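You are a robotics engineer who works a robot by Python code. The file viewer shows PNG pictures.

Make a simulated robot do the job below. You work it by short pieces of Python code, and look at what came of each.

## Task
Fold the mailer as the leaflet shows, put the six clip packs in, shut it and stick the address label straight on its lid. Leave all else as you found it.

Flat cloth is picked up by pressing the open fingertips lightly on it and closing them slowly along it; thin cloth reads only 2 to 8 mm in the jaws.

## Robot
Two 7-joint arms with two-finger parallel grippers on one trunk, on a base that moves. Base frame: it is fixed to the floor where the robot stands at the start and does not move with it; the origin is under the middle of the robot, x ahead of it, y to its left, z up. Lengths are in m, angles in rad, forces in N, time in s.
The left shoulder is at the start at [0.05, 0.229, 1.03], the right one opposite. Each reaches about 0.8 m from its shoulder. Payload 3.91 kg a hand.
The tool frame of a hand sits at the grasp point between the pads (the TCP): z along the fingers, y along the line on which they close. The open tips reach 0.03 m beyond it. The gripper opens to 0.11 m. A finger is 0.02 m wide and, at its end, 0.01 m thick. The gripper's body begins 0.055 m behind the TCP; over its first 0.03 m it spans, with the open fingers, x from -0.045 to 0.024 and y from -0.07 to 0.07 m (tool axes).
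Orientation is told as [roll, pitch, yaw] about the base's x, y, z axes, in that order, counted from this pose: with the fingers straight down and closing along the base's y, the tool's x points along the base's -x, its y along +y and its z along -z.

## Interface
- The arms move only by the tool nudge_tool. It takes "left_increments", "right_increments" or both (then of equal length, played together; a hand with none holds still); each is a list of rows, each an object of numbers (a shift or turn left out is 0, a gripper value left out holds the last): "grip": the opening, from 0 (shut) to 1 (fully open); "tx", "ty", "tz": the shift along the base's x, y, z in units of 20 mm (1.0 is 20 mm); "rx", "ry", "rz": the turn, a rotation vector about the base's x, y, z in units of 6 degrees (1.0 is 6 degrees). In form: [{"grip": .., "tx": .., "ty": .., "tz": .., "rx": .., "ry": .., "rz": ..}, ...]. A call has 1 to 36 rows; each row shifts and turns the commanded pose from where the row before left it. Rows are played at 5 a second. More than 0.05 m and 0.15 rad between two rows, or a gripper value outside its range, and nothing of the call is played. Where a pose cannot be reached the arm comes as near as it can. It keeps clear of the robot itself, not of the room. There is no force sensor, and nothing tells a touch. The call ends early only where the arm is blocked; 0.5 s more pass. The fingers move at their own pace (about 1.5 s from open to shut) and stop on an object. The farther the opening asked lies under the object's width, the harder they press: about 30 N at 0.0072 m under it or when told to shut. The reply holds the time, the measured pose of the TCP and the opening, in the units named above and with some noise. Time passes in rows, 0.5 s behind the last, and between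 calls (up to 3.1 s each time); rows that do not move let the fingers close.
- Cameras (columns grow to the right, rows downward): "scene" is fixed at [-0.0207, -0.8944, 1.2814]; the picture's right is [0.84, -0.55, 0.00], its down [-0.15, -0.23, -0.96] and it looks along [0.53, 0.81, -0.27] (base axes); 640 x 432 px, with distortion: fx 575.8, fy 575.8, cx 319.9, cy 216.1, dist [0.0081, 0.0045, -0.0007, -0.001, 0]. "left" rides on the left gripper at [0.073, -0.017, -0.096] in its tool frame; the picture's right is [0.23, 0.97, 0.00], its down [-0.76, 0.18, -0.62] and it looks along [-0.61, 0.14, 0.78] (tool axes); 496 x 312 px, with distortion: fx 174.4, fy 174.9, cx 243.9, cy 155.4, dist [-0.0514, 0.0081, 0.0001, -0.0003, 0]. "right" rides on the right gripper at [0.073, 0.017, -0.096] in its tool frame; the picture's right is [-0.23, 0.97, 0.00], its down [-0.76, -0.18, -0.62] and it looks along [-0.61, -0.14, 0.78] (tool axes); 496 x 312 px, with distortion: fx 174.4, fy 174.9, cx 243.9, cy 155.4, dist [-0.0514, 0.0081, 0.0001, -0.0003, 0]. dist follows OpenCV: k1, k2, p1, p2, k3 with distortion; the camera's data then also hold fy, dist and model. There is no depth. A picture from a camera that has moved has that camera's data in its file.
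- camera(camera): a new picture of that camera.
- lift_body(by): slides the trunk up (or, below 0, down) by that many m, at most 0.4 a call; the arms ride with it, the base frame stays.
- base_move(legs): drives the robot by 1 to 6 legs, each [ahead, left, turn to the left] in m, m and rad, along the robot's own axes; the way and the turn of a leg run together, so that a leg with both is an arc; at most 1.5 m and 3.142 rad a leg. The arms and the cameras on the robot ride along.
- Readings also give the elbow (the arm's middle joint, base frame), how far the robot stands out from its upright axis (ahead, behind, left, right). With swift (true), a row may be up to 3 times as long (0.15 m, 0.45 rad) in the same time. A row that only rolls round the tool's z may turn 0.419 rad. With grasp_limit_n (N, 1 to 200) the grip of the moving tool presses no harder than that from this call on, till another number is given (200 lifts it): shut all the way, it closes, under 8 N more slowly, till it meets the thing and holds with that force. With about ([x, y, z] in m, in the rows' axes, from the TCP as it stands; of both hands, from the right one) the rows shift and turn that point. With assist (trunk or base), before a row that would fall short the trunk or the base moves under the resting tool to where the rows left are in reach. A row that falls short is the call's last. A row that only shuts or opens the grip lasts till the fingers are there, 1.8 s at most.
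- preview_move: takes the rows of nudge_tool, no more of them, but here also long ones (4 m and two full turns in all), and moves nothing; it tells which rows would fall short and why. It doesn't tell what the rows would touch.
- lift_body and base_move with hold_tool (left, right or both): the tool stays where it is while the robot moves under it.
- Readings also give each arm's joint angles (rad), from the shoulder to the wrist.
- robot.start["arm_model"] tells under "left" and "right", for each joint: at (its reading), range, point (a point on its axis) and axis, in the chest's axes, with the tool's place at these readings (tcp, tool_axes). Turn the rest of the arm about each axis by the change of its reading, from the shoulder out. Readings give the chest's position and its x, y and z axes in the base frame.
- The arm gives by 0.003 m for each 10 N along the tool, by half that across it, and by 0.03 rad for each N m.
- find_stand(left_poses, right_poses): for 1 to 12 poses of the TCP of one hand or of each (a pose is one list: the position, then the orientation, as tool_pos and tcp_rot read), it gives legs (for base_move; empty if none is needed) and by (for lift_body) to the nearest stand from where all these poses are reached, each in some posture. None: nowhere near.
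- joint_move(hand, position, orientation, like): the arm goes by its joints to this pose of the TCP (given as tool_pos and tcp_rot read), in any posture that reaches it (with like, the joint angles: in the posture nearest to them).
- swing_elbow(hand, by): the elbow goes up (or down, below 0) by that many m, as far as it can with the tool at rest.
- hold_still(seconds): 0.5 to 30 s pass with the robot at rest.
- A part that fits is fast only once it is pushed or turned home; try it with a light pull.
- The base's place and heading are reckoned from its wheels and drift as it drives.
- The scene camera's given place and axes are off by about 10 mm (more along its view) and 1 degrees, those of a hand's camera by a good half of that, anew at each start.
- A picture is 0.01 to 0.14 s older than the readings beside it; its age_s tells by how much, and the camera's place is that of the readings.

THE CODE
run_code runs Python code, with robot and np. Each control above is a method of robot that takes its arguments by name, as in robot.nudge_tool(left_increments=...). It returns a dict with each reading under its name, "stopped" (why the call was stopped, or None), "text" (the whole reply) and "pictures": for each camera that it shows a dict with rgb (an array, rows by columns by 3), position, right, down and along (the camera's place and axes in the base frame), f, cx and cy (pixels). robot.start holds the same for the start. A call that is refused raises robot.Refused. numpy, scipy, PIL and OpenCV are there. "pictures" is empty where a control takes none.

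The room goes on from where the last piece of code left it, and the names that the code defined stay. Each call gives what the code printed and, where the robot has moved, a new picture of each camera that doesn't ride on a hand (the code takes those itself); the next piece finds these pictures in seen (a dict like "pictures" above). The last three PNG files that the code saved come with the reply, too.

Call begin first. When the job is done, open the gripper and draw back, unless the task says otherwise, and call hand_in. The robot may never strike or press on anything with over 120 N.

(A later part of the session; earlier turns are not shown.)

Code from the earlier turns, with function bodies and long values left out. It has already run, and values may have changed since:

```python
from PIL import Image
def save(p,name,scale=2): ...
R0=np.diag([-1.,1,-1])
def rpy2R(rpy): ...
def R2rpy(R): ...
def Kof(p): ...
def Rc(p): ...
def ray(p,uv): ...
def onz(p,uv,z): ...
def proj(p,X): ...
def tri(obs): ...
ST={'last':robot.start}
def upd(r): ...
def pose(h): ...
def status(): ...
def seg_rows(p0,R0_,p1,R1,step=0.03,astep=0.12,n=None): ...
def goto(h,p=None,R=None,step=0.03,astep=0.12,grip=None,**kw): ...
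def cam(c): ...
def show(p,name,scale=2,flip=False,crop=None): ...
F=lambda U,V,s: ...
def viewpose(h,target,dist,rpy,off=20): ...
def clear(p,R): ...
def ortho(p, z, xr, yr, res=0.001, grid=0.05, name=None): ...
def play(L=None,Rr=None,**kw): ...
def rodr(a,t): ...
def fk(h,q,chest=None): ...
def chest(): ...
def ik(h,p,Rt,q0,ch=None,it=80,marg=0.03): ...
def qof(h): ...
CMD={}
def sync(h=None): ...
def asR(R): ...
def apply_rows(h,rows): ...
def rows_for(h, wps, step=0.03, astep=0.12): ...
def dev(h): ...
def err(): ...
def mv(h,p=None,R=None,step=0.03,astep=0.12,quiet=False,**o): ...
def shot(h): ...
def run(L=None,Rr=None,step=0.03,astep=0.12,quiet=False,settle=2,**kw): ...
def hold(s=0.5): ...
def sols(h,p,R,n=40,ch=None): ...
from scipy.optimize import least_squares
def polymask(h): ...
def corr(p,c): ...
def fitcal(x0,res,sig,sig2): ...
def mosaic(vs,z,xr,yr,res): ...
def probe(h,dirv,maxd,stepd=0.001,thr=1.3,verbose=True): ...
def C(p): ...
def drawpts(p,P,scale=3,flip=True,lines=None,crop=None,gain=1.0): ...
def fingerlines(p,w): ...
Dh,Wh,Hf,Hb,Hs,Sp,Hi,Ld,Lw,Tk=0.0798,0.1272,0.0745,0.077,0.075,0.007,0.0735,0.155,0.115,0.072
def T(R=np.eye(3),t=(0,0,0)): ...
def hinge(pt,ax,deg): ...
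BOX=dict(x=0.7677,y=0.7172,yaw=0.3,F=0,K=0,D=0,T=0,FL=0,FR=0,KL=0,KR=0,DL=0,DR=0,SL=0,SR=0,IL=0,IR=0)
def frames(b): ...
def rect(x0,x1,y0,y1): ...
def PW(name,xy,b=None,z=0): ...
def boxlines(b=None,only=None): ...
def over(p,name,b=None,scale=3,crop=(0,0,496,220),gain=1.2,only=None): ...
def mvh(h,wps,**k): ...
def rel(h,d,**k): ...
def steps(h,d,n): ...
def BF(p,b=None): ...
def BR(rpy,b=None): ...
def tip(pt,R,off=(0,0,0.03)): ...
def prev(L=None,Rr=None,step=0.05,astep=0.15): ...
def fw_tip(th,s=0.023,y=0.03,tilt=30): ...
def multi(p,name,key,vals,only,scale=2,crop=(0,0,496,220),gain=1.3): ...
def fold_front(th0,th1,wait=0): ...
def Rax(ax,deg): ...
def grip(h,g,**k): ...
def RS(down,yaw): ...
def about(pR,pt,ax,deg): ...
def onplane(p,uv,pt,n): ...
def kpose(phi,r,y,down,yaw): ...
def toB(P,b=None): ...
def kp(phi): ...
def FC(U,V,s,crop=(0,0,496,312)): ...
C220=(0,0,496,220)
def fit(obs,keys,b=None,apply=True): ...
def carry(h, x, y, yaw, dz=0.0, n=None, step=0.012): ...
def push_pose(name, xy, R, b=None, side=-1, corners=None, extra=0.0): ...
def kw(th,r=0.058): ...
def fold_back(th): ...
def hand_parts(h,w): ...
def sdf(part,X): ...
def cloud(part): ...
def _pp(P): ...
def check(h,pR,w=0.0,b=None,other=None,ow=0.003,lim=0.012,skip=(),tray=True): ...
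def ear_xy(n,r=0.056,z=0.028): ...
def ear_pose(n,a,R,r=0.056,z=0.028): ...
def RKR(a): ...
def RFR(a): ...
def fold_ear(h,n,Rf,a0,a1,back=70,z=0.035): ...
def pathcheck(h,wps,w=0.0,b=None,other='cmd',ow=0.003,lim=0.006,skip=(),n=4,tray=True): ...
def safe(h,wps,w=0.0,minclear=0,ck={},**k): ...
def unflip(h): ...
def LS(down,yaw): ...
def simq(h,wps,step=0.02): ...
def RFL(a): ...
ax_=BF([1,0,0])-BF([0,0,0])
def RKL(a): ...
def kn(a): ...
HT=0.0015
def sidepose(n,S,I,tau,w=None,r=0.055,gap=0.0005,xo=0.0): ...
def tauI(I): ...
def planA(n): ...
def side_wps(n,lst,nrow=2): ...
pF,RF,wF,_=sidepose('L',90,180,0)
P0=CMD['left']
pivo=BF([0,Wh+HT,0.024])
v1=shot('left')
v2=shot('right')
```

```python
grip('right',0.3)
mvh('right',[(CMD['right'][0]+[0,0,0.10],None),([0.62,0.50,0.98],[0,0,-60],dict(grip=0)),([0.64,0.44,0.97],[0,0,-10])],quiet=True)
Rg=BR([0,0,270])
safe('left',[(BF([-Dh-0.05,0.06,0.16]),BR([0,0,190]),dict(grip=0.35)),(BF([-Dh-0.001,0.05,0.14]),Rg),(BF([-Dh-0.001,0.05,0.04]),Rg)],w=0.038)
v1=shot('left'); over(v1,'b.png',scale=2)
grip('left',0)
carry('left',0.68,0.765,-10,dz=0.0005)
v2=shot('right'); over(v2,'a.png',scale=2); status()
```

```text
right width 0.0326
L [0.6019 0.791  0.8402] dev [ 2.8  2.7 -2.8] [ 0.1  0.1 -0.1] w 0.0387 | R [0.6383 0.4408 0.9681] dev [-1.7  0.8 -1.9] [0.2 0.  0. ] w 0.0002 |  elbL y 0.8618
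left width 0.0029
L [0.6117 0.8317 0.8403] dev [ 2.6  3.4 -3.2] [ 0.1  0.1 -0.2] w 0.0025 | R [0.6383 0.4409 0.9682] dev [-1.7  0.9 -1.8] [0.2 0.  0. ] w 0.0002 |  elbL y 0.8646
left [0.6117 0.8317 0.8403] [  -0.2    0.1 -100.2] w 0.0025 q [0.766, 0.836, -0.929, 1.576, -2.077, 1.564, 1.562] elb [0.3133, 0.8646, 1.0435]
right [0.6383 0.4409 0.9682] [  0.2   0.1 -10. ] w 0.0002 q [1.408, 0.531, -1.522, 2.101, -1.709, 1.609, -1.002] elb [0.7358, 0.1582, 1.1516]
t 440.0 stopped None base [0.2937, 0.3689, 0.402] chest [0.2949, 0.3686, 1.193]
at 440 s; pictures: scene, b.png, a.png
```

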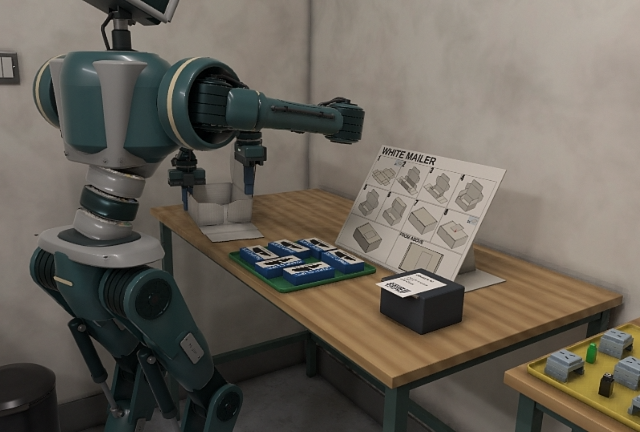

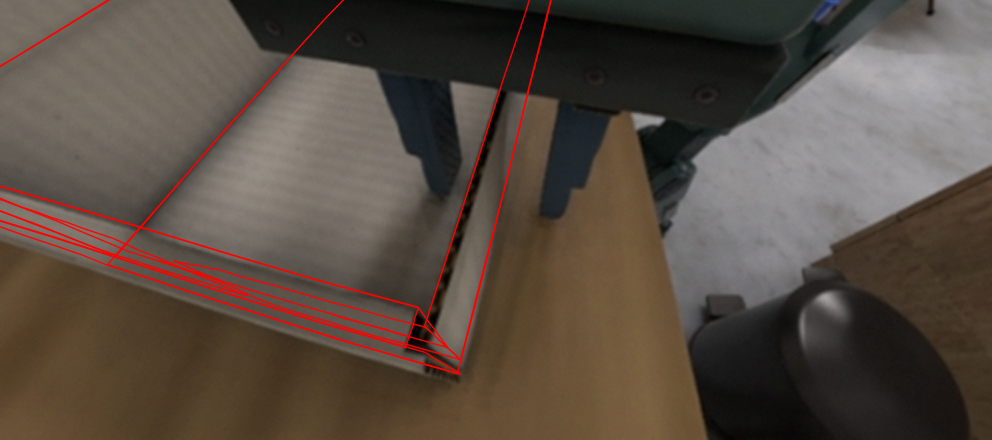

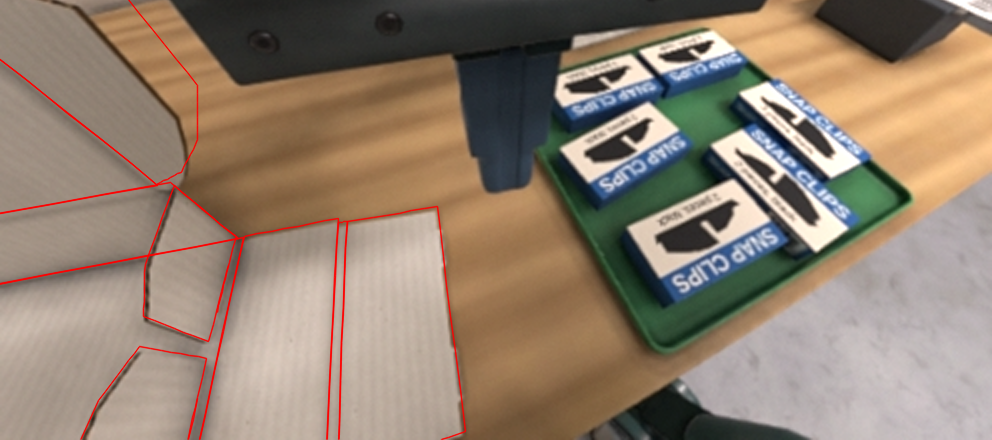

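```python
CMD['left']=(CMD['left'][0]+np.array([0.002,0.002,-0.003]),CMD['left'][1])
ay=BF([0,1,0])-BF([0,0,0]); ax_=BF([1,0,0])-BF([0,0,0])
PA=planA('R')
s3=sidepose('R',*PA[3])
w=[(s3[0]-0.055*ay+[0,0,0.06],s3[1]),(s3[0]-0.045*ay+[0,0,0.012],s3[1]),(s3[0],s3[1])]
print(pathcheck('right',w,skip=('IR','SR','PR')))
print([check('right',sidepose('R',*k)[:2],k[3],b=dict(BOX,SR=k[0],IR=k[1]),other=CMD['left']) for k in PA[3::3]])
print([check('right',sidepose('R',90,I,tauI(I))[:2],sidepose('R',90,I,tauI(I))[2],b=dict(BOX,SR=90,IR=I),other=CMD['left']) for I in (45,90,130,170)])
r=upd(robot.swing_elbow(hand='right',by=-0.08)); status()
ww=w+[sidepose('R',*k)[:2] for k in PA[6::6]]+[sidepose('R',90,I,tauI(I))[:2] for I in (45,110,180)]
simq('right',ww); prev(Rr=ww)
```

```text
[(2, 0.5, {'body-tray': 4}), (2, 0.75, {'body-tray': 2}), (2, 1.0, {'body-tray': 3})]
[{'body-tray': 3}, {}, {}, {}, {'f1t-IR': -2}, {'f1t-IR': -2}]
[{'f1t-IR': -1}, {}, {}, {'f1t-IR': -1}]
left [0.611  0.8303 0.841 ] [  -0.1    0.1 -100. ] w 0.0025 q [0.768, 0.836, -0.929, 1.58, -2.075, 1.567, 1.567] elb [0.3144, 0.8636, 1.04]
right [0.6384 0.4408 0.9682] [  0.2   0.1 -10. ] w 0.0002 q [1.107, 0.475, -1.206, 2.101, -1.868, 1.885, -1.063] elb [0.7181, 0.1629, 1.0704]
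t 441.2 stopped None base [0.2937, 0.3689, 0.402] chest [0.2942, 0.3678, 1.1921]
[ 0.56  0.97 -1.18  2.42 -2.56  0.9  -1.16] e0 elb [ 0.63 -0.01  1.03] wr [0.6  0.29 1.04]
[ 0.49  0.91 -1.22  2.29 -2.67  0.81 -1.19] e0 elb [0.62 0.   1.01] wr [0.6  0.3  0.99]
[ 0.53  0.74 -1.24  2.16 -2.67  0.86 -1.2 ] e0 elb [0.62 0.05 0.99] wr [0.61 0.35 0.98]
[ 0.63  0.68 -1.21  2.2  -2.59  0.99 -1.18] e0 elb [0.64 0.07 0.99] wr [0.61 0.37 1.02]
[ 0.71  0.53 -1.2   2.11 -2.56  1.06 -1.17] e0 elb [0.66 0.12 0.99] wr [0.62 0.41 1.05]
[ 0.72  0.35 -1.2   1.88 -2.65  0.88 -1.19] e0 elb [0.65 0.17 0.97] wr [0.63 0.47 1.02]
[ 0.71  0.32 -1.2   1.83 -2.67  0.83 -1.2 ] e0 elb [0.65 0.18 0.97] wr [0.63 0.48 1.01]
[ 0.95  0.06 -1.28  1.49 -2.35  1.3  -1.28] e0 elb [0.66 0.28 1.02] wr [0.65 0.58 1.05]
[ 1.05 -0.16 -1.33  1.1  -2.17  1.6  -1.38] e0 elb [0.65 0.34 1.04] wr [0.66 0.64 1.04]
every row is in reach
at 441 s; pictures: scene
```

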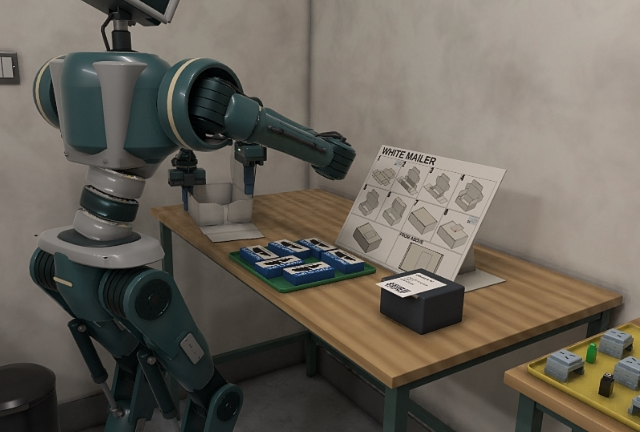

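```python
s5=sidepose('R',*PA[5])
w=[(s5[0]-0.06*ay+[0,0,0.04],s5[1]),(s5[0]-0.045*ay+[0,0,0.004],s5[1]),(s5[0]+0.004*ay,s5[1])]
print(pathcheck('right',w,skip=('IR','SR','PR')))
mvh('right',w[:2],quiet=True)
G0=CMD['left']; piv2=BF([0,0.129,-0.003])
mvh('left',[about(G0,piv2,ax_,-a) for a in (4,8,12,17)])
v2=shot('right'); show(v2,'a.png',2,True,crop=C220)
```

```text
[]
L [0.6145 0.8436 0.8614] dev [ 0.8 -1.6  0.2] [ 0.4  0.1 -0.1] w 0.0025 | R [0.6215 0.449  0.88  ] dev [-2.6  0.8 -1.1] [-0.  0.  0.] w 0.0002 |  elbL y 0.8641
at 445 s; pictures: scene, a.png
```

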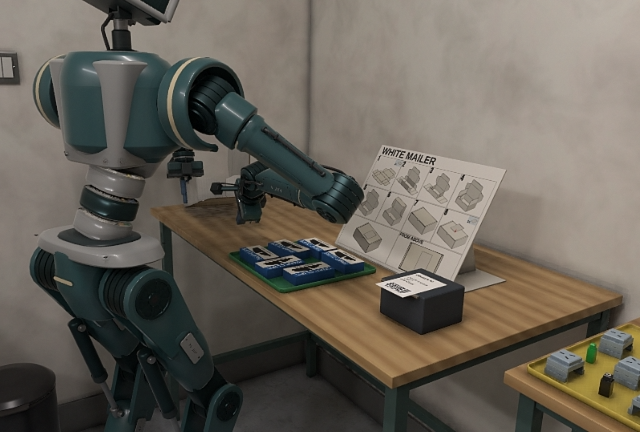

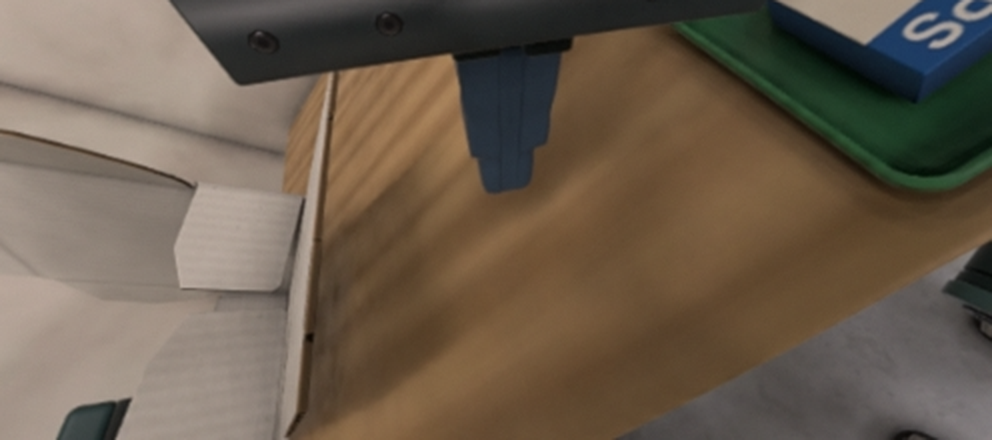

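```python
mvh('right',w[2:],quiet=True)
mvh('left',[about(G0,piv2,ax_,-a)+(dict(n=2),) for a in (13,9,6,3,0)])
v2=shot('right'); over(v2,'a.png',dict(BOX,SR=PA[5][0],IR=PA[5][1]),scale=2,crop=(96,0,496,230),only=['SR','PR','IR','KR'])
mvh('right',side_wps('R',PA[6:16]))
v2=shot('right'); over(v2,'b.png',dict(BOX,SR=PA[15][0],IR=PA[15][1]),scale=2,crop=(96,0,496,230),only=['SR','PR','IR','KR'])
```

```text
L [0.6118 0.8291 0.8401] dev [ 0.7 -1.2 -0.4] [ 0.1  0.1 -0.2] w 0.0025 | R [0.6301 0.4978 0.8771] dev [-2.5  1.3 -0. ] [-0.  0.  0.] w 0.0002 |  elbL y 0.864
L [0.6119 0.8294 0.84  ] dev [ 0.8 -0.9 -0.5] [ 0.1 -0.   0.1] w 0.0025 | R [0.6452 0.5759 0.9119] dev [-1.7 -1.6 -0.1] [ 0.2  0.1 -0.1] w 0.0749 |  elbL y 0.8677
at 453 s; pictures: scene, a.png, b.png
```

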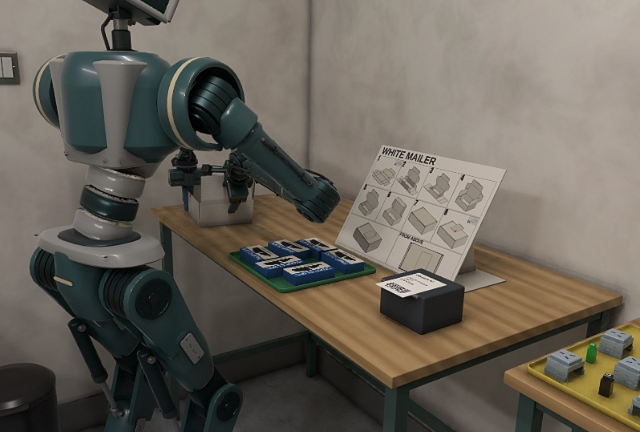

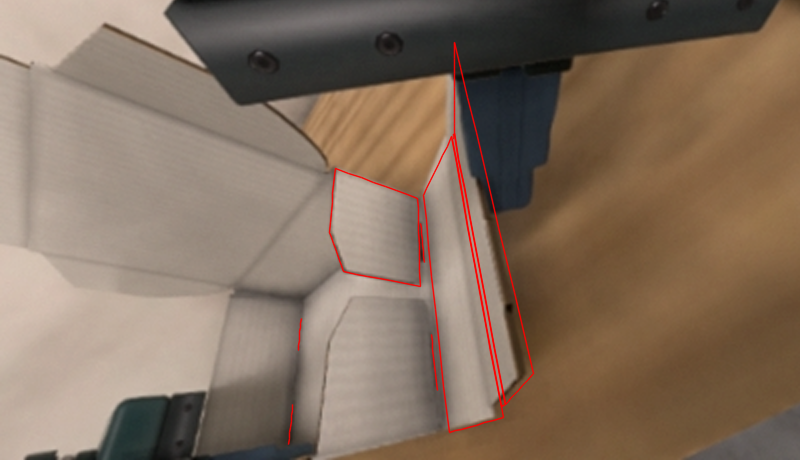

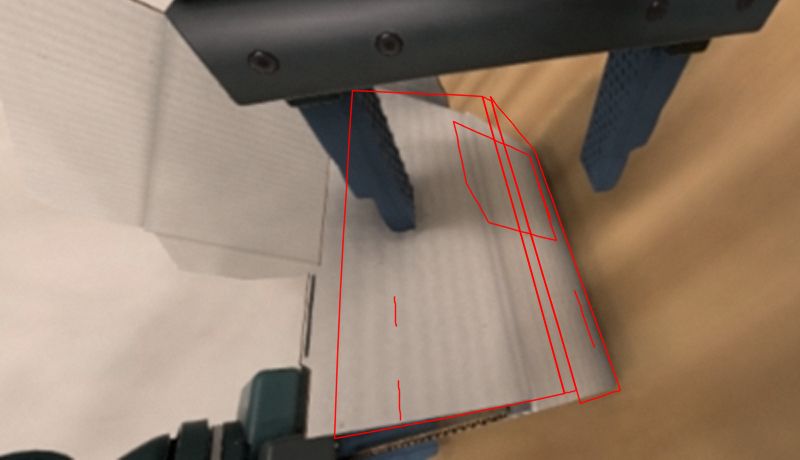

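```python
mvh('right',side_wps('R',PA[16:]))
mvh('right',side_wps('R',[(90,I,tauI(I)) for I in (52,60,70,80,90,100)]))
v2=shot('right'); over(v2,'a.png',dict(BOX,SR=90,IR=100),scale=2,crop=(96,0,496,230),only=['SR','PR','IR'])
mvh('right',side_wps('R',[(90,I,tauI(I)) for I in (110,120,130,140,150)]))
v2=shot('right'); over(v2,'b.png',dict(BOX,SR=90,IR=150),scale=3,crop=(150,0,350,200),only=['SR','PR','IR'])
```

```text
L [0.6119 0.8304 0.8403] dev [ 0.8  0.1 -0.2] [ 0.  -0.1  0.2] w 0.0025 | R [0.6575 0.6346 0.9074] dev [ 0.5  0.1 -1.2] [ 0.3 -0.2  0.1] w 0.0746 |  elbL y 0.8677
L [0.6119 0.83   0.8403] dev [ 0.8 -0.3 -0.2] [ 0.1 -0.   0.1] w 0.0025 | R [0.6597 0.6528 0.8797] dev [-0.6 -0.6 -1.4] [ 0.2 -0.1 -0. ] w 0.0713 |  elbL y 0.8677
L [0.6124 0.8301 0.8411] dev [ 1.3 -0.2  0.6] [ 0.  -0.1  0.1] w 0.0025 | R [0.6592 0.6521 0.8578] dev [-0.9 -0.  -0.7] [0.3 0.  0.2] w 0.0383 |  elbL y 0.8638
at 460 s; pictures: scene, a.png, b.png
```

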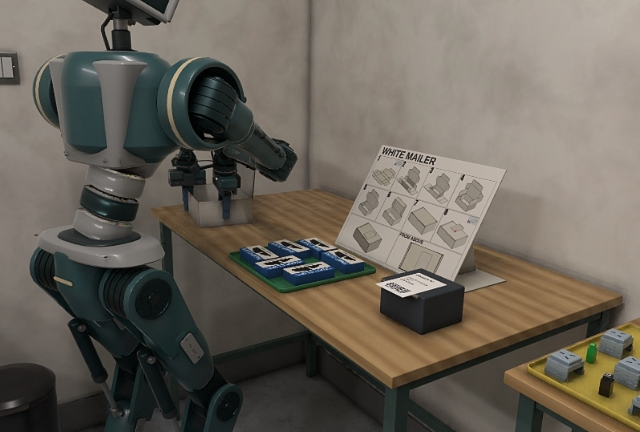

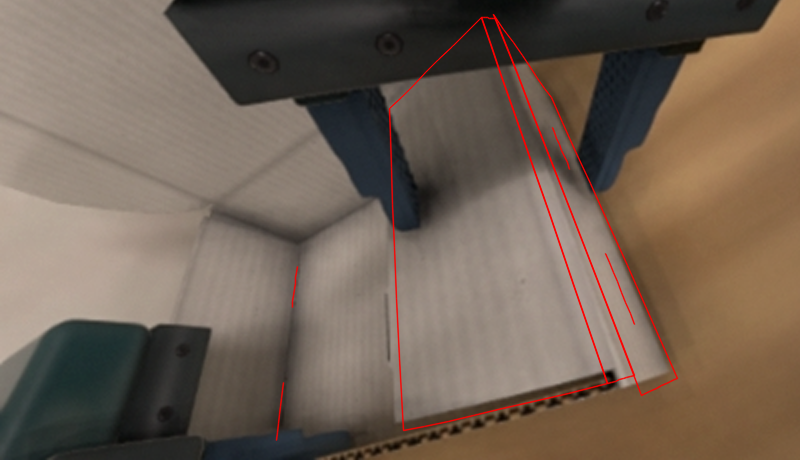

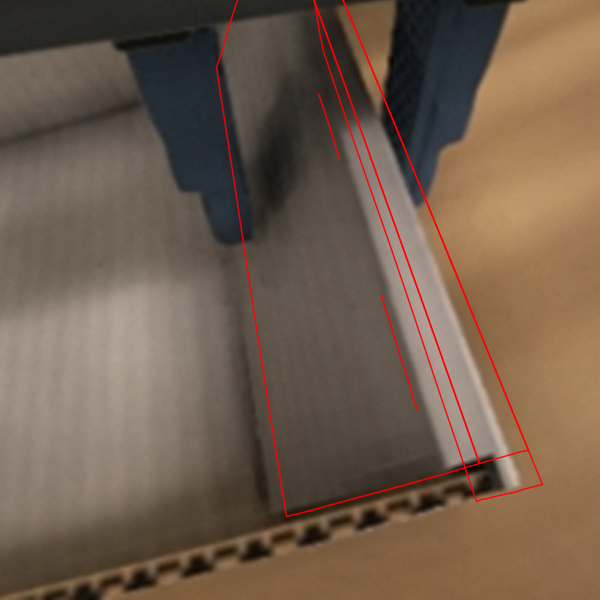

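```python
BOX['x']+=0.0025*ay[0]; BOX['y']+=0.0025*ay[1]
up=np.array([0,0,1.])
p,R,w_,_=sidepose('R',90,160,5); mvh('right',[(p+0.002*up,R,dict(n=3,grip=w_/0.11))])
p,R,w_,_=sidepose('R',90,168,5); mvh('right',[(p+0.004*up,R,dict(n=3,grip=0.018/0.11))])
p,R,w_,_=sidepose('R',90,173,6); mvh('right',[(p+0.005*up,R,dict(n=3,grip=0.0))])
v2=shot('right'); over(v2,'b.png',dict(BOX,SR=90,IR=175),scale=3,crop=(150,0,350,200),only=['SR','PR','IR'])
```

```text
L [0.6125 0.8301 0.8411] dev [ 1.4 -0.2  0.6] [ 0.1 -0.1  0.1] w 0.0025 | R [0.6586 0.6519 0.8571] dev [-1.5 -0.1 -0.1] [-0.  -0.3  0. ] w 0.0296 |  elbL y 0.8638
L [0.6123 0.8306 0.8411] dev [1.2 0.3 0.6] [ 0.  -0.1  0.1] w 0.0025 | R [0.6586 0.6503 0.858 ] dev [-0.8  1.9  1.3] [ 0.2 -0.3  0.1] w 0.0233 |  elbL y 0.8658
L [0.6123 0.8306 0.8411] dev [1.2 0.3 0.6] [ 0.  -0.1  0.1] w 0.0025 | R [0.659  0.648  0.8558] dev [ 0.1  2.4 -0.7] [ 0.1 -0.1  0.1] w 0.0212 |  elbL y 0.8658
at 464 s; pictures: scene, b.png
```

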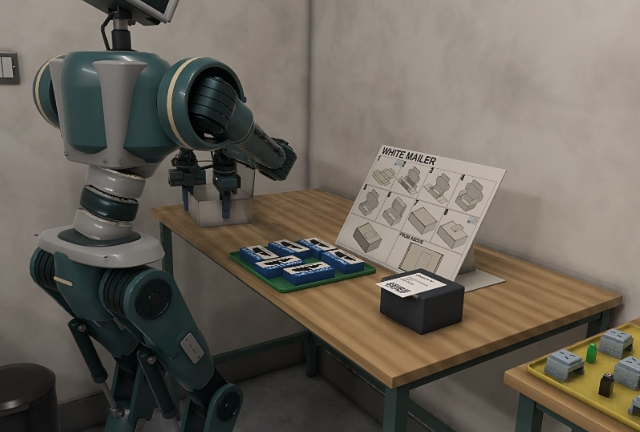

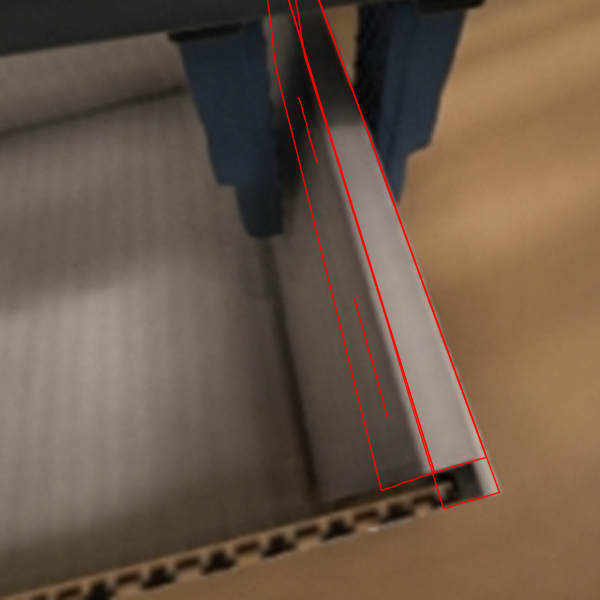

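```python
P0=CMD['right']; pivo=BF([0,-(Wh+HT),0.024]); pF,RF,wF,_=sidepose('R',90,180,0)
for a in (3,6,3,0,-3):
    mvh('right',[about(P0,pivo,ax_,a)+(dict(n=3),)])
mvh('right',[(pF+[0,0,0.005],RF,dict(n=3))])
v2=shot('right'); over(v2,'b.png',dict(BOX,SR=90,IR=180),scale=3,crop=(150,0,350,200),only=['SR','PR','IR'])
```

```text
L [0.6137 0.8303 0.8404] dev [ 2.6  0.  -0.1] [ 0.  -0.1  0.1] w 0.0025 | R [0.6579 0.6445 0.8565] dev [-0.8  0.4 -0.2] [-0.1 -0.1  0.2] w 0.0168 |  elbL y 0.8658
L [0.6134 0.8287 0.8422] dev [ 2.3 -1.6  1.7] [ 0.5 -0.2  0.1] w 0.0025 | R [0.6585 0.6426 0.857 ] dev [0.1 0.1 0.2] [-2.   0.3  0. ] w 0.0163 |  elbL y 0.8632
L [0.6134 0.831  0.8398] dev [ 2.3  0.7 -0.7] [ 0.1 -0.1 -0. ] w 0.0025 | R [0.6586 0.6431 0.8569] dev [-0.1 -1.   0.2] [-0.3  0.1  0.2] w 0.0159 |  elbL y 0.8632
L [0.6132 0.831  0.8398] dev [ 2.1  0.7 -0.7] [ 0.1 -0.1  0.1] w 0.0025 | R [0.6592 0.6454 0.8572] dev [ 0.3 -0.2  0.7] [0.3 0.  0.2] w 0.0149 |  elbL y 0.8632
L [0.6131 0.8311 0.8398] dev [ 2.   0.8 -0.7] [ 0.1 -0.1  0.1] w 0.0025 | R [0.6592 0.6464 0.8571] dev [-0.  -0.7  0.9] [-0.3 -0.2  0.1] w 0.0145 |  elbL y 0.8632
L [0.613  0.8312 0.8398] dev [ 1.9  0.9 -0.7] [ 0.2 -0.2  0.1] w 0.0025 | R [0.659  0.6452 0.8565] dev [ 0.1 -0.2 -0. ] [ 0.  -0.1  0. ] w 0.0088 |  elbL y 0.8632
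at 471 s; pictures: scene, b.png
```

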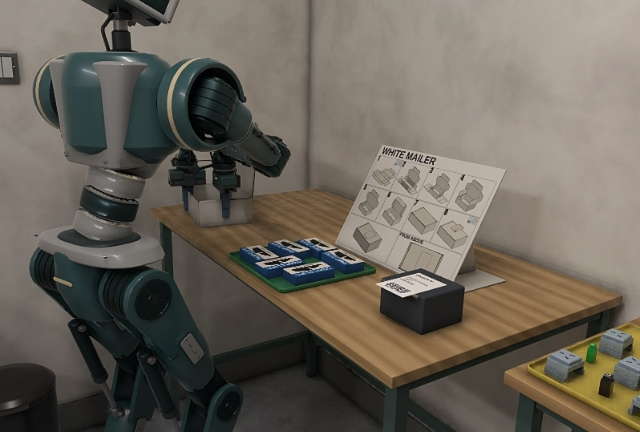

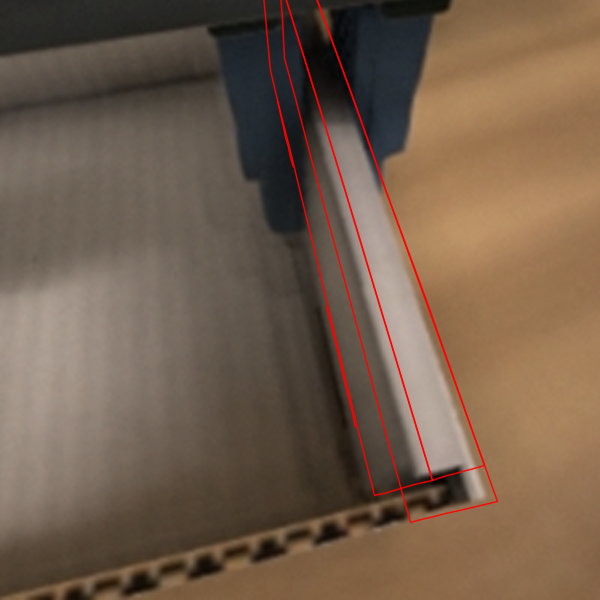

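```python
BOX.update(SR=90,IR=180,FR=90,KR=90)
mvh('right',[(pF+[0,0,0.002],RF,dict(n=2)),(pF+[0,0,0.005],RF,dict(n=2))],quiet=True)
grip('right',0.25); grip('right',0.6)
v2=shot('right'); over(v2,'b.png',scale=3,crop=(150,0,350,200),only=['SR','PR','IR'])
mvh('right',[(CMD['right'][0]+[0,0,0.08],None),([0.66,0.52,0.97],[0,0,-10],dict(grip=1)),([0.62,0.30,1.0],[0,0,0])],quiet=True)
pv=[shot('right')]
mv('right',[0.70,0.24,0.96],[0,0,-90],quiet=True); pv.append(shot('right'))
mv('right',[0.72,0.27,0.97],[0,0,-170],quiet=True); pv.append(shot('right')); status()
ims=[ortho(C(v),0.832,(0.50,0.85),(0.05,0.42),res=0.0008) for v in pv]
Image.fromarray(np.hstack(ims)).save('a.png')
```

```text
right width 0.0279
right width 0.0658
left [0.6131 0.8308 0.8397] [   0.1    0.2 -100. ] w 0.0025 q [0.775, 0.838, -0.93, 1.583, -2.072, 1.567, 1.573] elb [0.3151, 0.8638, 1.0404]
right [0.7204 0.2697 0.9674] [   0.     0.1 -170.3] w 0.11 q [1.169, 1.159, -1.234, 2.224, -1.716, 1.637, 1.264] elb [0.6637, -0.0261, 1.1383]
t 484.2 stopped None base [0.2937, 0.3689, 0.402] chest [0.2938, 0.3675, 1.1877]
at 484 s; pictures: scene, b.png, a.png
```

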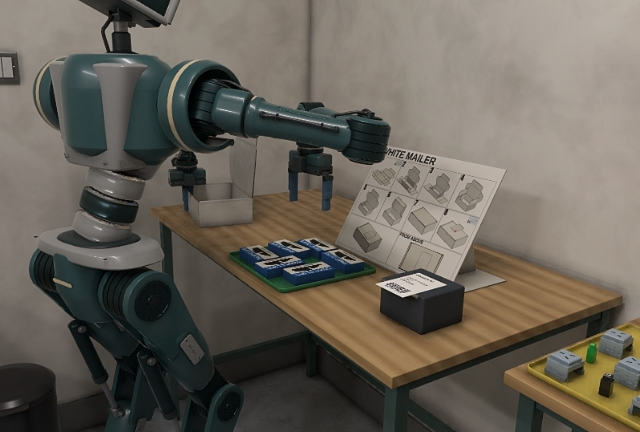

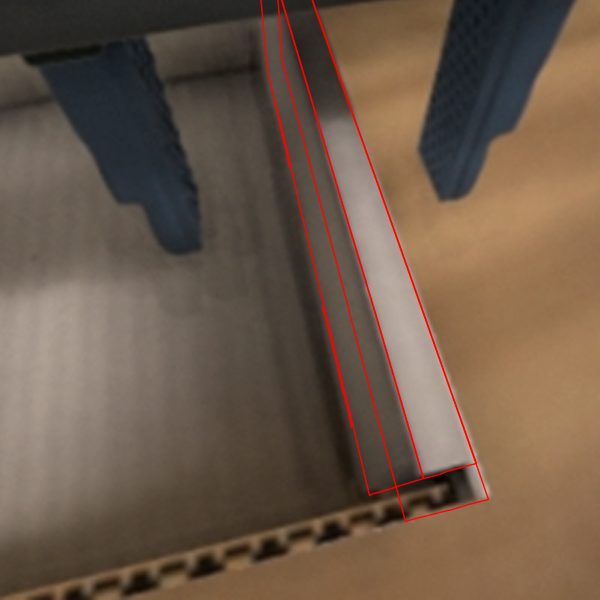

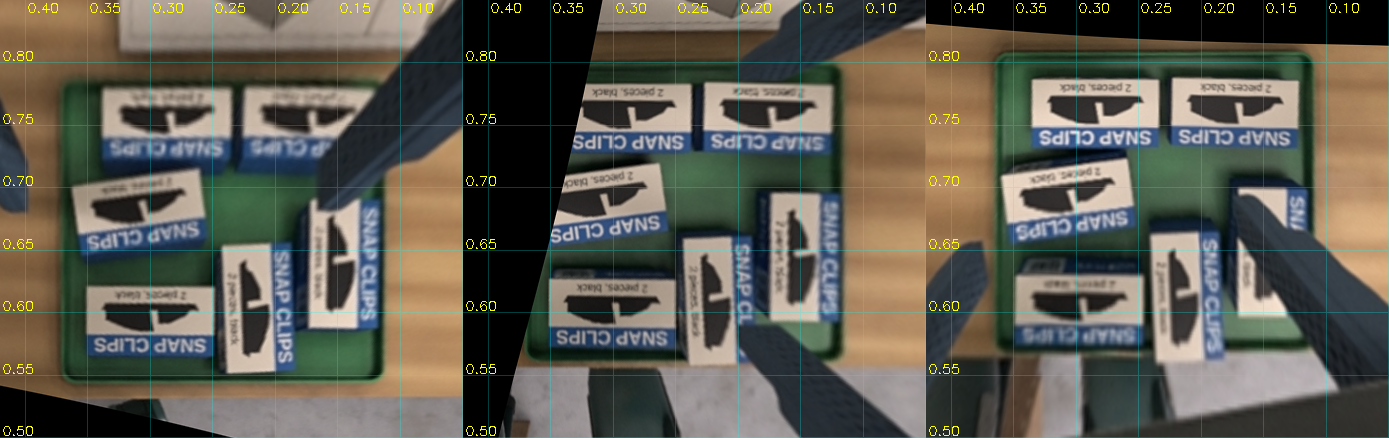

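```python
carry('left',0.68,0.68,10,dz=0.0); carry('left',0.67,0.61,25)
grip('left',0.3)
mvh('left',[(CMD['left'][0]+[0,0,0.10],None),([0.52,0.72,0.98],[0,0,210]),([0.50,0.80,0.98],[0,0,130],dict(grip=1))],quiet=True)
r=upd(robot.lift_body(by=0.07,hold_tool='both')); err()
ZP=0.8235
im=mosaic(pv,ZP,(0.53,0.82),(0.09,0.39),0.0004); Image.fromarray(im).save('a.png')
ims=[ortho(C(v),ZP,(0.53,0.82),(0.09,0.39),res=0.0008) for v in pv]
Image.fromarray(np.hstack(ims)).save('b.png')
```

```text
L [0.5929 0.7166 0.8411] dev [-0.5  1.3  0.6] [ 0.1 -0.1 -0.1] w 0.0025 | R [0.7201 0.2696 0.9672] dev [ 0.1 -0.4 -2.8] [ 0.  -0.1 -0.2] w 0.11 |  elbL y 0.8435
L [0.5799 0.6207 0.8394] dev [ 2.7 -1.  -1.1] [ 0.1  0.1 -0. ] w 0.0025 | R [0.7204 0.2697 0.9674] dev [ 0.4 -0.3 -2.6] [ 0.  -0.1 -0.2] w 0.11 |  elbL y 0.7998
left width 0.0327
L [0.5016 0.8013 0.98  ] dev [1.6 1.3 0. ] [-0.3 -0.1 -0.1] w 0.1099 | R [0.7201 0.2682 0.9659] dev [ 0.1 -1.8 -4.1] [-0.   0.1 -0.2] w 0.11 |  elbL y 0.9027
at 498 s; pictures: scene, a.png, b.png
```

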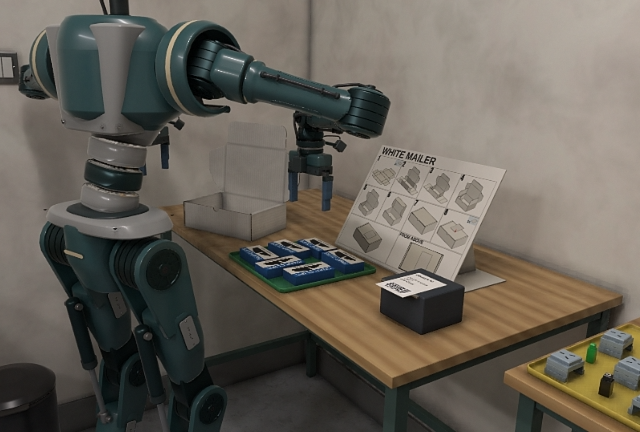

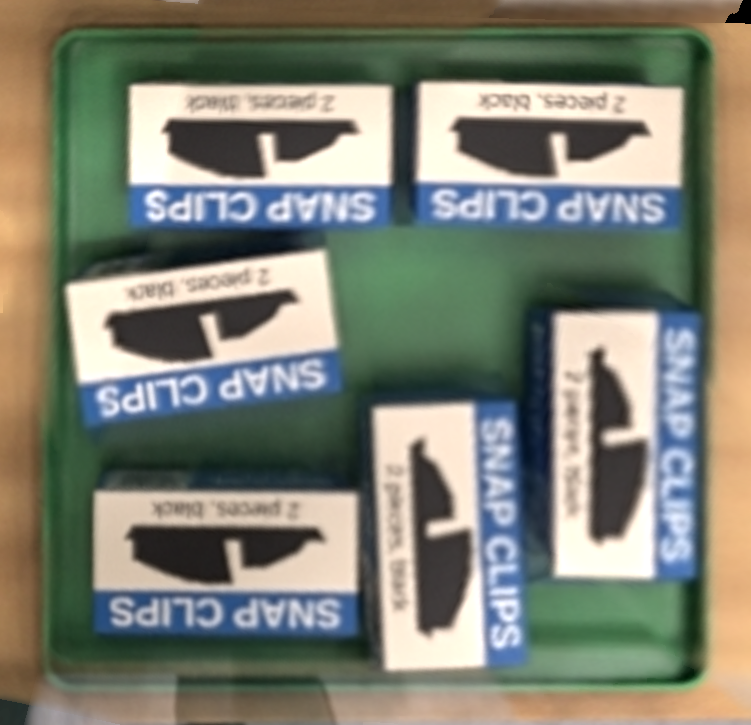

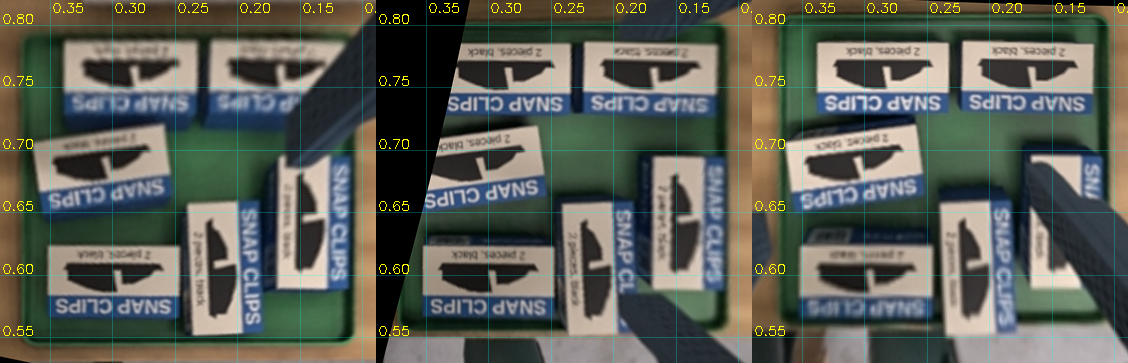

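```python
PACKS=[(0.595,0.2996,-90,0.0),(0.6846,0.3076,-82.3,0.02),(0.7574,0.2854,-90,0.0),(0.7578,0.1704,-91,0.0),(0.606,0.2104,2.7,0.031),(0.642,0.1398,0,0.0)]
ds=[]
for p,R in (([0.70,0.30,0.97],[0,0,-90]),([0.66,0.42,0.96],[0,0,-20]),(BF([-0.02,-0.06,0.16]),BR([0,0,0])),(BF([-0.02,0.03,0.15]),BR([0,0,0]))):
    safe('right',[(p,R)],w=0.11,quiet=True); ds.append(dev('right')[0])
print(np.array(ds).round(1)); 
v2=shot('right'); over(v2,'a.png',scale=3,crop=(60,0,440,200)); status()
```

```text
[[-0.9 -1.4 -2.7]
 [-0.4  0.3 -2.3]
 [ 2.8 -1.5 -3. ]
 [ 0.4  0.6 -2.9]]
left [0.5009 0.8006 0.9794] [  0.1   0.3 129.9] w 0.1099 q [0.984, 1.286, -1.236, 2.112, -1.824, 1.45, -0.461] elb [0.2189, 0.9034, 1.2092]
right [0.6396 0.6293 0.9501] [-0.2  0.1 24.8] w 0.11 q [1.293, -0.084, -1.628, 1.279, -1.826, 1.464, -1.787] elb [0.6852, 0.3339, 1.1777]
t 506.5 stopped None base [0.2937, 0.3689, 0.402] chest [0.2946, 0.3688, 1.2632]
at 507 s; pictures: scene, a.png
```

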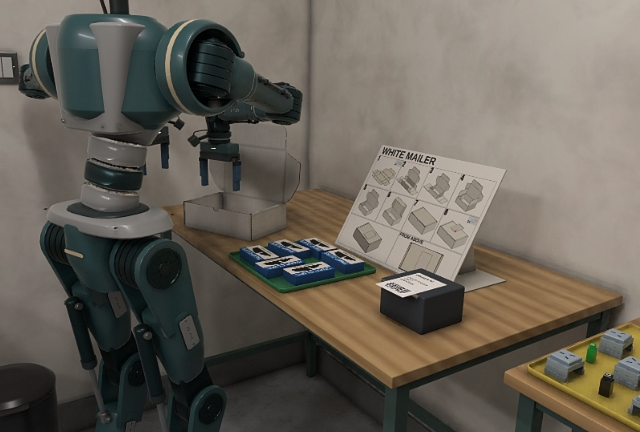

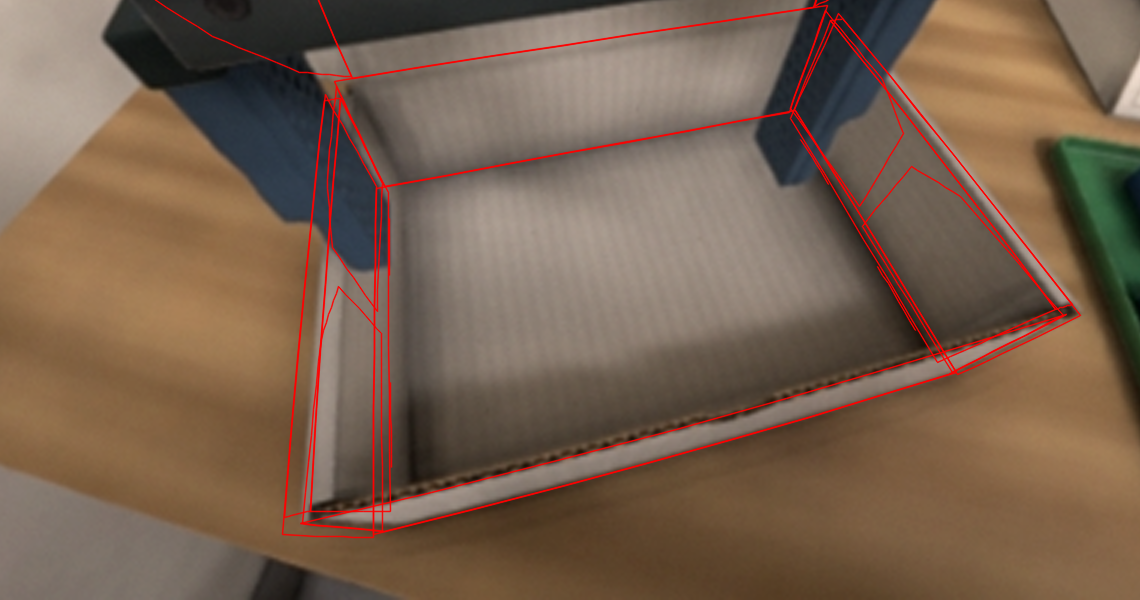

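```python
CB=(60,0,440,200)
def fitz(p,pts,keys,crop,s=3):
    b=dict(BOX)
    def res(x):
        b.update(dict(zip(keys,x[1:]))); q=C(p); q['position']=q['position']+[0,0,x[0]]
        return np.concatenate([proj(q,PW(n,xy,b,-HT))[0]-FC(*uv,s,crop) for uv,n,xy in pts]+[[x[0]/0.003]])
    s_=least_squares(res,[0]+[b[k] for k in keys],x_scale=[0.01]+[0.01 if k in 'xy' else 3 for k in keys]); res(s_.x)
    print('dz',round(s_.x[0],4),{k:round(float(b[k]),4 if k in 'xy' else 1) for k in keys},np.abs(s_.fun[:-1]).reshape(-1,2).max(1).round(1))
    BOX.update({k:float(b[k]) for k in keys})
fitz(v2,[((311,512),'F',(-Dh-Hf,.123)),((1066,308),'F',(-Dh-Hf,-.123)),((955,372),'B',(-Dh,-Wh)),((352,92),'K',(Dh+Hb,.123)),((738,408),'F',(-Dh-Hf+0.003,0)),((305,520),'SL',(-0.081,Wh+Hs)),((1080,314),'SR',(-0.081,-Wh-Hs))],['x','y','yaw','F','K'],CB)
CMD['right']=(CMD['right'][0]+[0,0,-0.0015],CMD['right'][1])
def packpose(k):
    x,y,psi,off=PACKS[k]; R=asR([0,0,psi]); c=np.array([x,y,0.8425])
    return c+R[:,0]*off,R     # off: along the tool's x
def packlines(k):
    x,y,psi,off=PACKS[k]; R=asR([0,0,psi]); c=np.array([x,y,ZP])
    return [[c+R@np.array([a*.053,b_*.029,0]) for a,b_ in ((1,1),(1,-1),(-1,-1),(-1,1),(1,1))]]
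def hover(k,wopen=0.068):
    p,R=packpose(k)
    mvh('right',[(np.r_[CMD['right'][0][:2],max(CMD['right'][0][2],0.935)],None),([0.66,0.42,0.94],Rax('z',(PACKS[k][2]+25)/2)@R0,dict(grip=wopen/0.11)),(p+[0,0,0.075],R),(p+[0,0,0.018],R)],quiet=True)
    v=shot('right'); return drawpts(v,[],2,lines=packlines(k),crop=(100,0,400,170),gain=1.2)
Image.fromarray(np.ascontiguousarray(hover(0))).save('a.png'); err(); status()
```

```text
dz 0.0036 {'x': 0.6736, 'y': 0.6068, 'yaw': 24.6, 'F': 91.3, 'K': 91.7} [3.2 1.5 0.7 1.7 0.4 2.2 0.8]
L [0.5007 0.8008 0.9794] dev [ 0.7  0.8 -0.6] [-0.3 -0.1 -0.1] w 0.1099 | R [0.5945 0.3018 0.8576] dev [-0.5  2.2 -2.9] [-0.1 -0.1 -0.1] w 0.0672 |  elbL y 0.9048
left [0.5007 0.8008 0.9794] [  0.1   0.3 129.9] w 0.1099 q [0.983, 1.286, -1.236, 2.112, -1.824, 1.45, -0.461] elb [0.2217, 0.9048, 1.21]
right [0.5945 0.3018 0.8576] [  0.1  -0.1 -90.1] w 0.0672 q [0.812, 0.929, -1.639, 2.257, -2.367, 1.367, 0.262] elb [0.6547, 0.0168, 1.1244]
t 511.2 stopped None base [0.2937, 0.3689, 0.402] chest [0.2945, 0.3689, 1.2632]
at 511 s; pictures: scene, a.png
```

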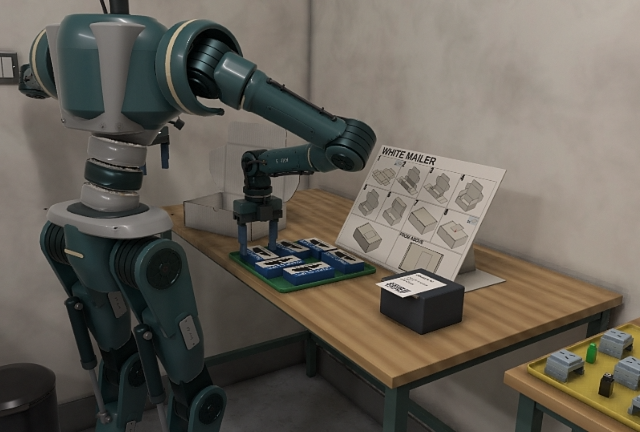

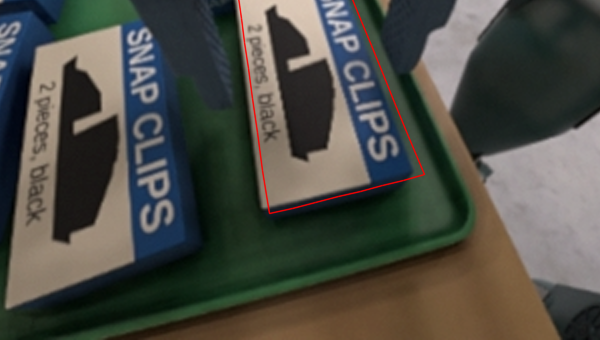

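```python
def take(k,dx=(0,0)):
    p,R=packpose(k); mvh('right',[(p+[dx[0],dx[1],0],R)],step=0.008,quiet=True)
    r=grip('right',0,grasp_limit_n=12); hold(0.5); w=ST['last']['right_width']
    if not 0.052<w<0.061: raise RuntimeError('bad grip %.4f'%w)
    mvh('right',[(CMD['right'][0]+[0,0,0.02],None,dict(step=0.008)),(CMD['right'][0]+[0,0,0.09],None)],quiet=True)
def slotpose(k,yb,layer):
    R=BR([0,0,0]); return BF([0.012,yb,0.0405+0.0215*layer])+R[:,0]*PACKS[k][3],R
def bring(k,yb,layer):
    p,R=slotpose(k,yb,layer)
    mvh('right',[([0.65,0.42,0.94],Rax('z',(PACKS[k][2]+40)/2)@R0),(BF([-0.025,-0.09,0.135]),R),(np.r_[p[:2],0.935],R),(p+[0,0,0.022],R,dict(step=0.015))],step=0.025,quiet=True)
    print('w',ST['last']['right_width']); return shot('right')
take(0,(0.002,0)); v2=bring(0,0.070,0); over(v2,'a.png',scale=2,only=['B','IL','IR']); err()
```

```text
right width 0.0544
w 0.0543
L [0.5007 0.8008 0.9793] dev [ 0.7  0.8 -0.7] [-0.3 -0.1 -0.1] w 0.1099 | R [0.6549 0.6753 0.8641] dev [-0.5 -0.1 -1.4] [ 0.2 -0.2 -0. ] w 0.0543 |  elbL y 0.9013
at 522 s; pictures: scene, a.png
```

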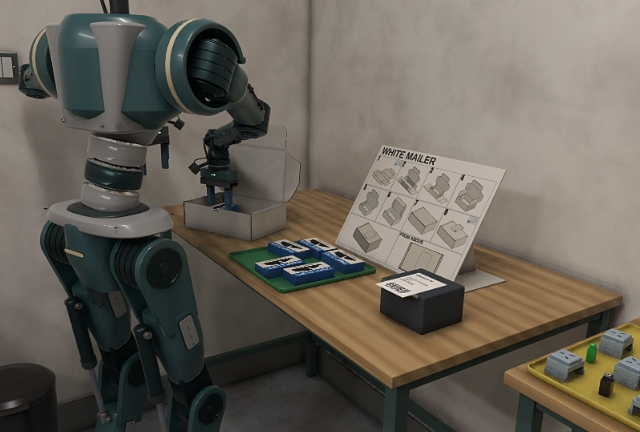

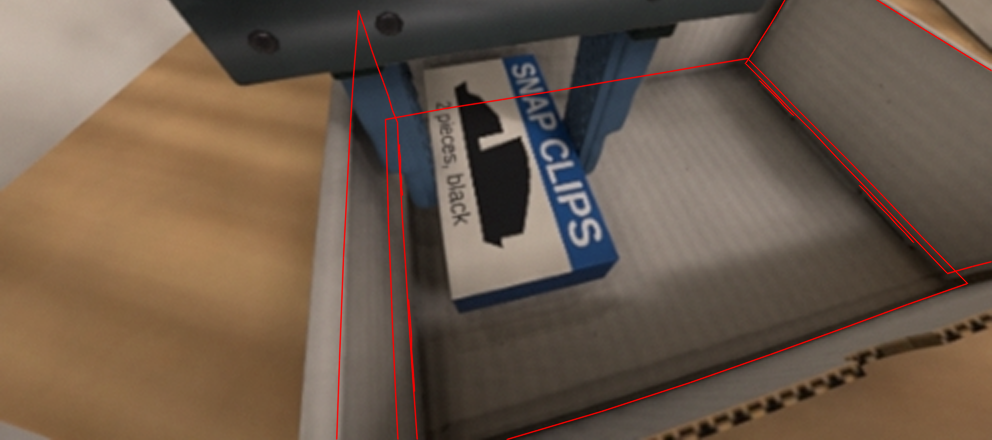

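```python
def intool(v,uv,plane_n,plane_d,crop=C220,s=2):
    o,d=ray(C(v),FC(*uv,s,crop)); o=(o-v['tcp'])@v['Rt']; d=d@v['Rt']; n=np.array(plane_n,float)
    return o+d*(plane_d-o@n)/(d@n)
for uv in ((613,258),(618,272),(533,55)): print(uv,intool(v2,uv,[0,1,0],-0.0278))
a=intool(v2,(613,258),[0,1,0],-0.0278)
for uv in ((452,297),(458,312),(425,70)): print(uv,intool(v2,uv,[0,0,1],a[2]),intool(v2,uv,[1,0,0],a[0]))
```

```text
(613, 258) [ 0.0503 -0.0278  0.0222]
(618, 272) [ 0.0549 -0.0278  0.0229]
(533, 55) [-0.0517 -0.0278  0.0154]
(452, 297) [0.0502 0.0282 0.0222] [0.0503 0.0282 0.0219]
(458, 312) [0.055  0.027  0.0222] [0.0503 0.0286 0.045 ]
(425, 70) [-0.0606  0.027   0.0222] [ 0.0503  0.0203 -0.073 ]
at 522 s; pictures: none, as the robot has not moved
```

```python
def slotpose(k,yb,layer):
    R=BR([0,0,0]); return BF([0.012,yb,0.0395+0.0225*layer])+R[:,0]*PACKS[k][3],R
def put(k,yb,layer):
    p,R=slotpose(k,yb,layer); mvh('right',[(p,R)],step=0.006)
    grip('right',0.0615/0.11); hold(0.5)
    mvh('right',[(p+[0,0,0.02],R,dict(step=0.008)),(np.r_[p[:2],0.93],R)],quiet=True)
    return shot('right')
v2=put(0,0.070,0); over(v2,'a.png',scale=2,only=['B'])
def hover(k,wopen=0.066):
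    p,R=packpose(k)
    mvh('right',[(BF([-0.025,-0.09,0.135]),None),([0.65,0.42,0.94],Rax('z',(PACKS[k][2]+40)/2)@R0,dict(grip=wopen/0.11)),(p+[0,0,0.075],R),(p+[0,0,0.019],R)],quiet=True)
    v=shot('right'); Image.fromarray(np.ascontiguousarray(drawpts(v,[],2,lines=packlines(k),crop=(100,0,400,170),gain=1.2))).save('b.png'); err(); return v
v=hover(1)
```

```text
L [0.5008 0.8008 0.9793] dev [ 0.8  0.8 -0.7] [-0.3 -0.1 -0.1] w 0.1099 | R [0.6565 0.6729 0.8411] dev [ 1.1 -2.5 -1.4] [ 0.1 -0.2 -0. ] w 0.0543 |  elbL y 0.9037
right width 0.0615
L [0.5007 0.8008 0.9794] dev [ 0.7  0.8 -0.6] [-0.3 -0.1 -0.1] w 0.1099 | R [0.6833 0.3246 0.8594] dev [ 1.4 -2.8 -2.1] [ 0.1  0.  -0.1] w 0.0656 |  elbL y 0.9016
at 532 s; pictures: scene, a.png, b.png
```

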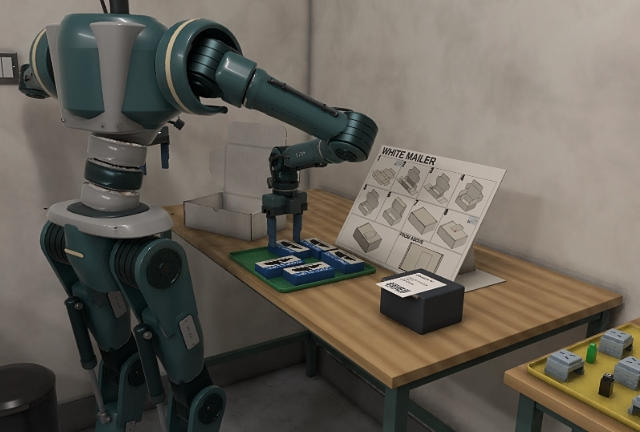

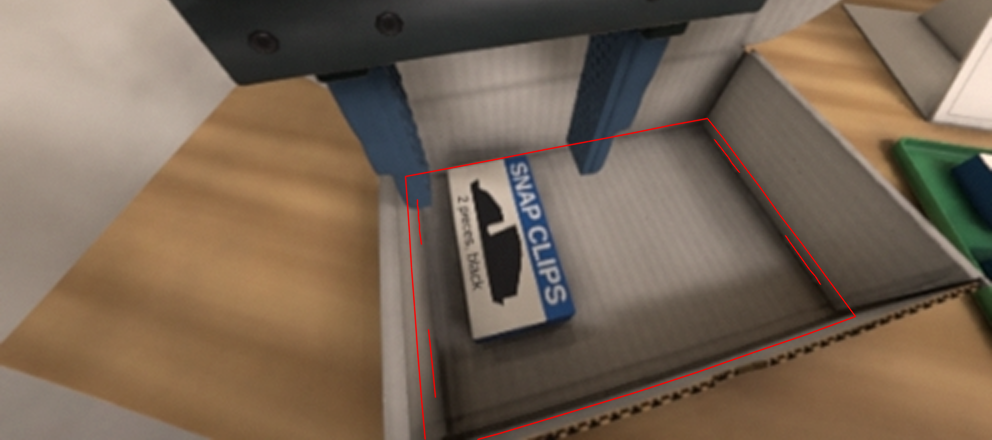

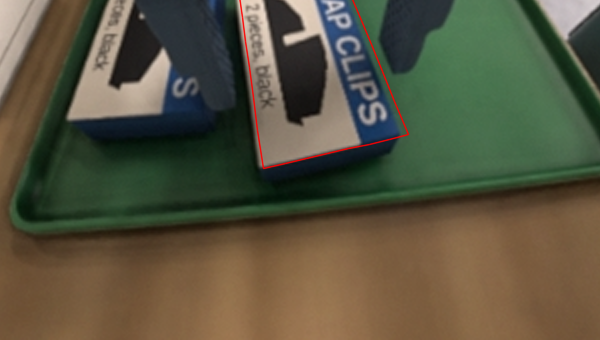

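```python
CP=(100,0,400,170)
show(v,'a.png',6,True,crop=(220,70,370,170))
def top(v,uv,crop=CP,s=2,zt=0.0408): return intool(v,uv,[0,0,1],zt,crop,s)
for n,uv in dict(P3corner=(210,110),P2a=(262,168),P2b=(400,136),P2c=(237,5),P2d=(345,3)).items(): print(n,top(v,uv))
```

```text
P3corner [0.0053 0.047  0.0408]
P2a [0.0344 0.0286 0.0408]
P2b [ 0.0342 -0.0283  0.0408]
P2c [-0.0534  0.03    0.0408]
P2d [-0.042  -0.0271  0.0408]
at 532 s; pictures: a.png
```

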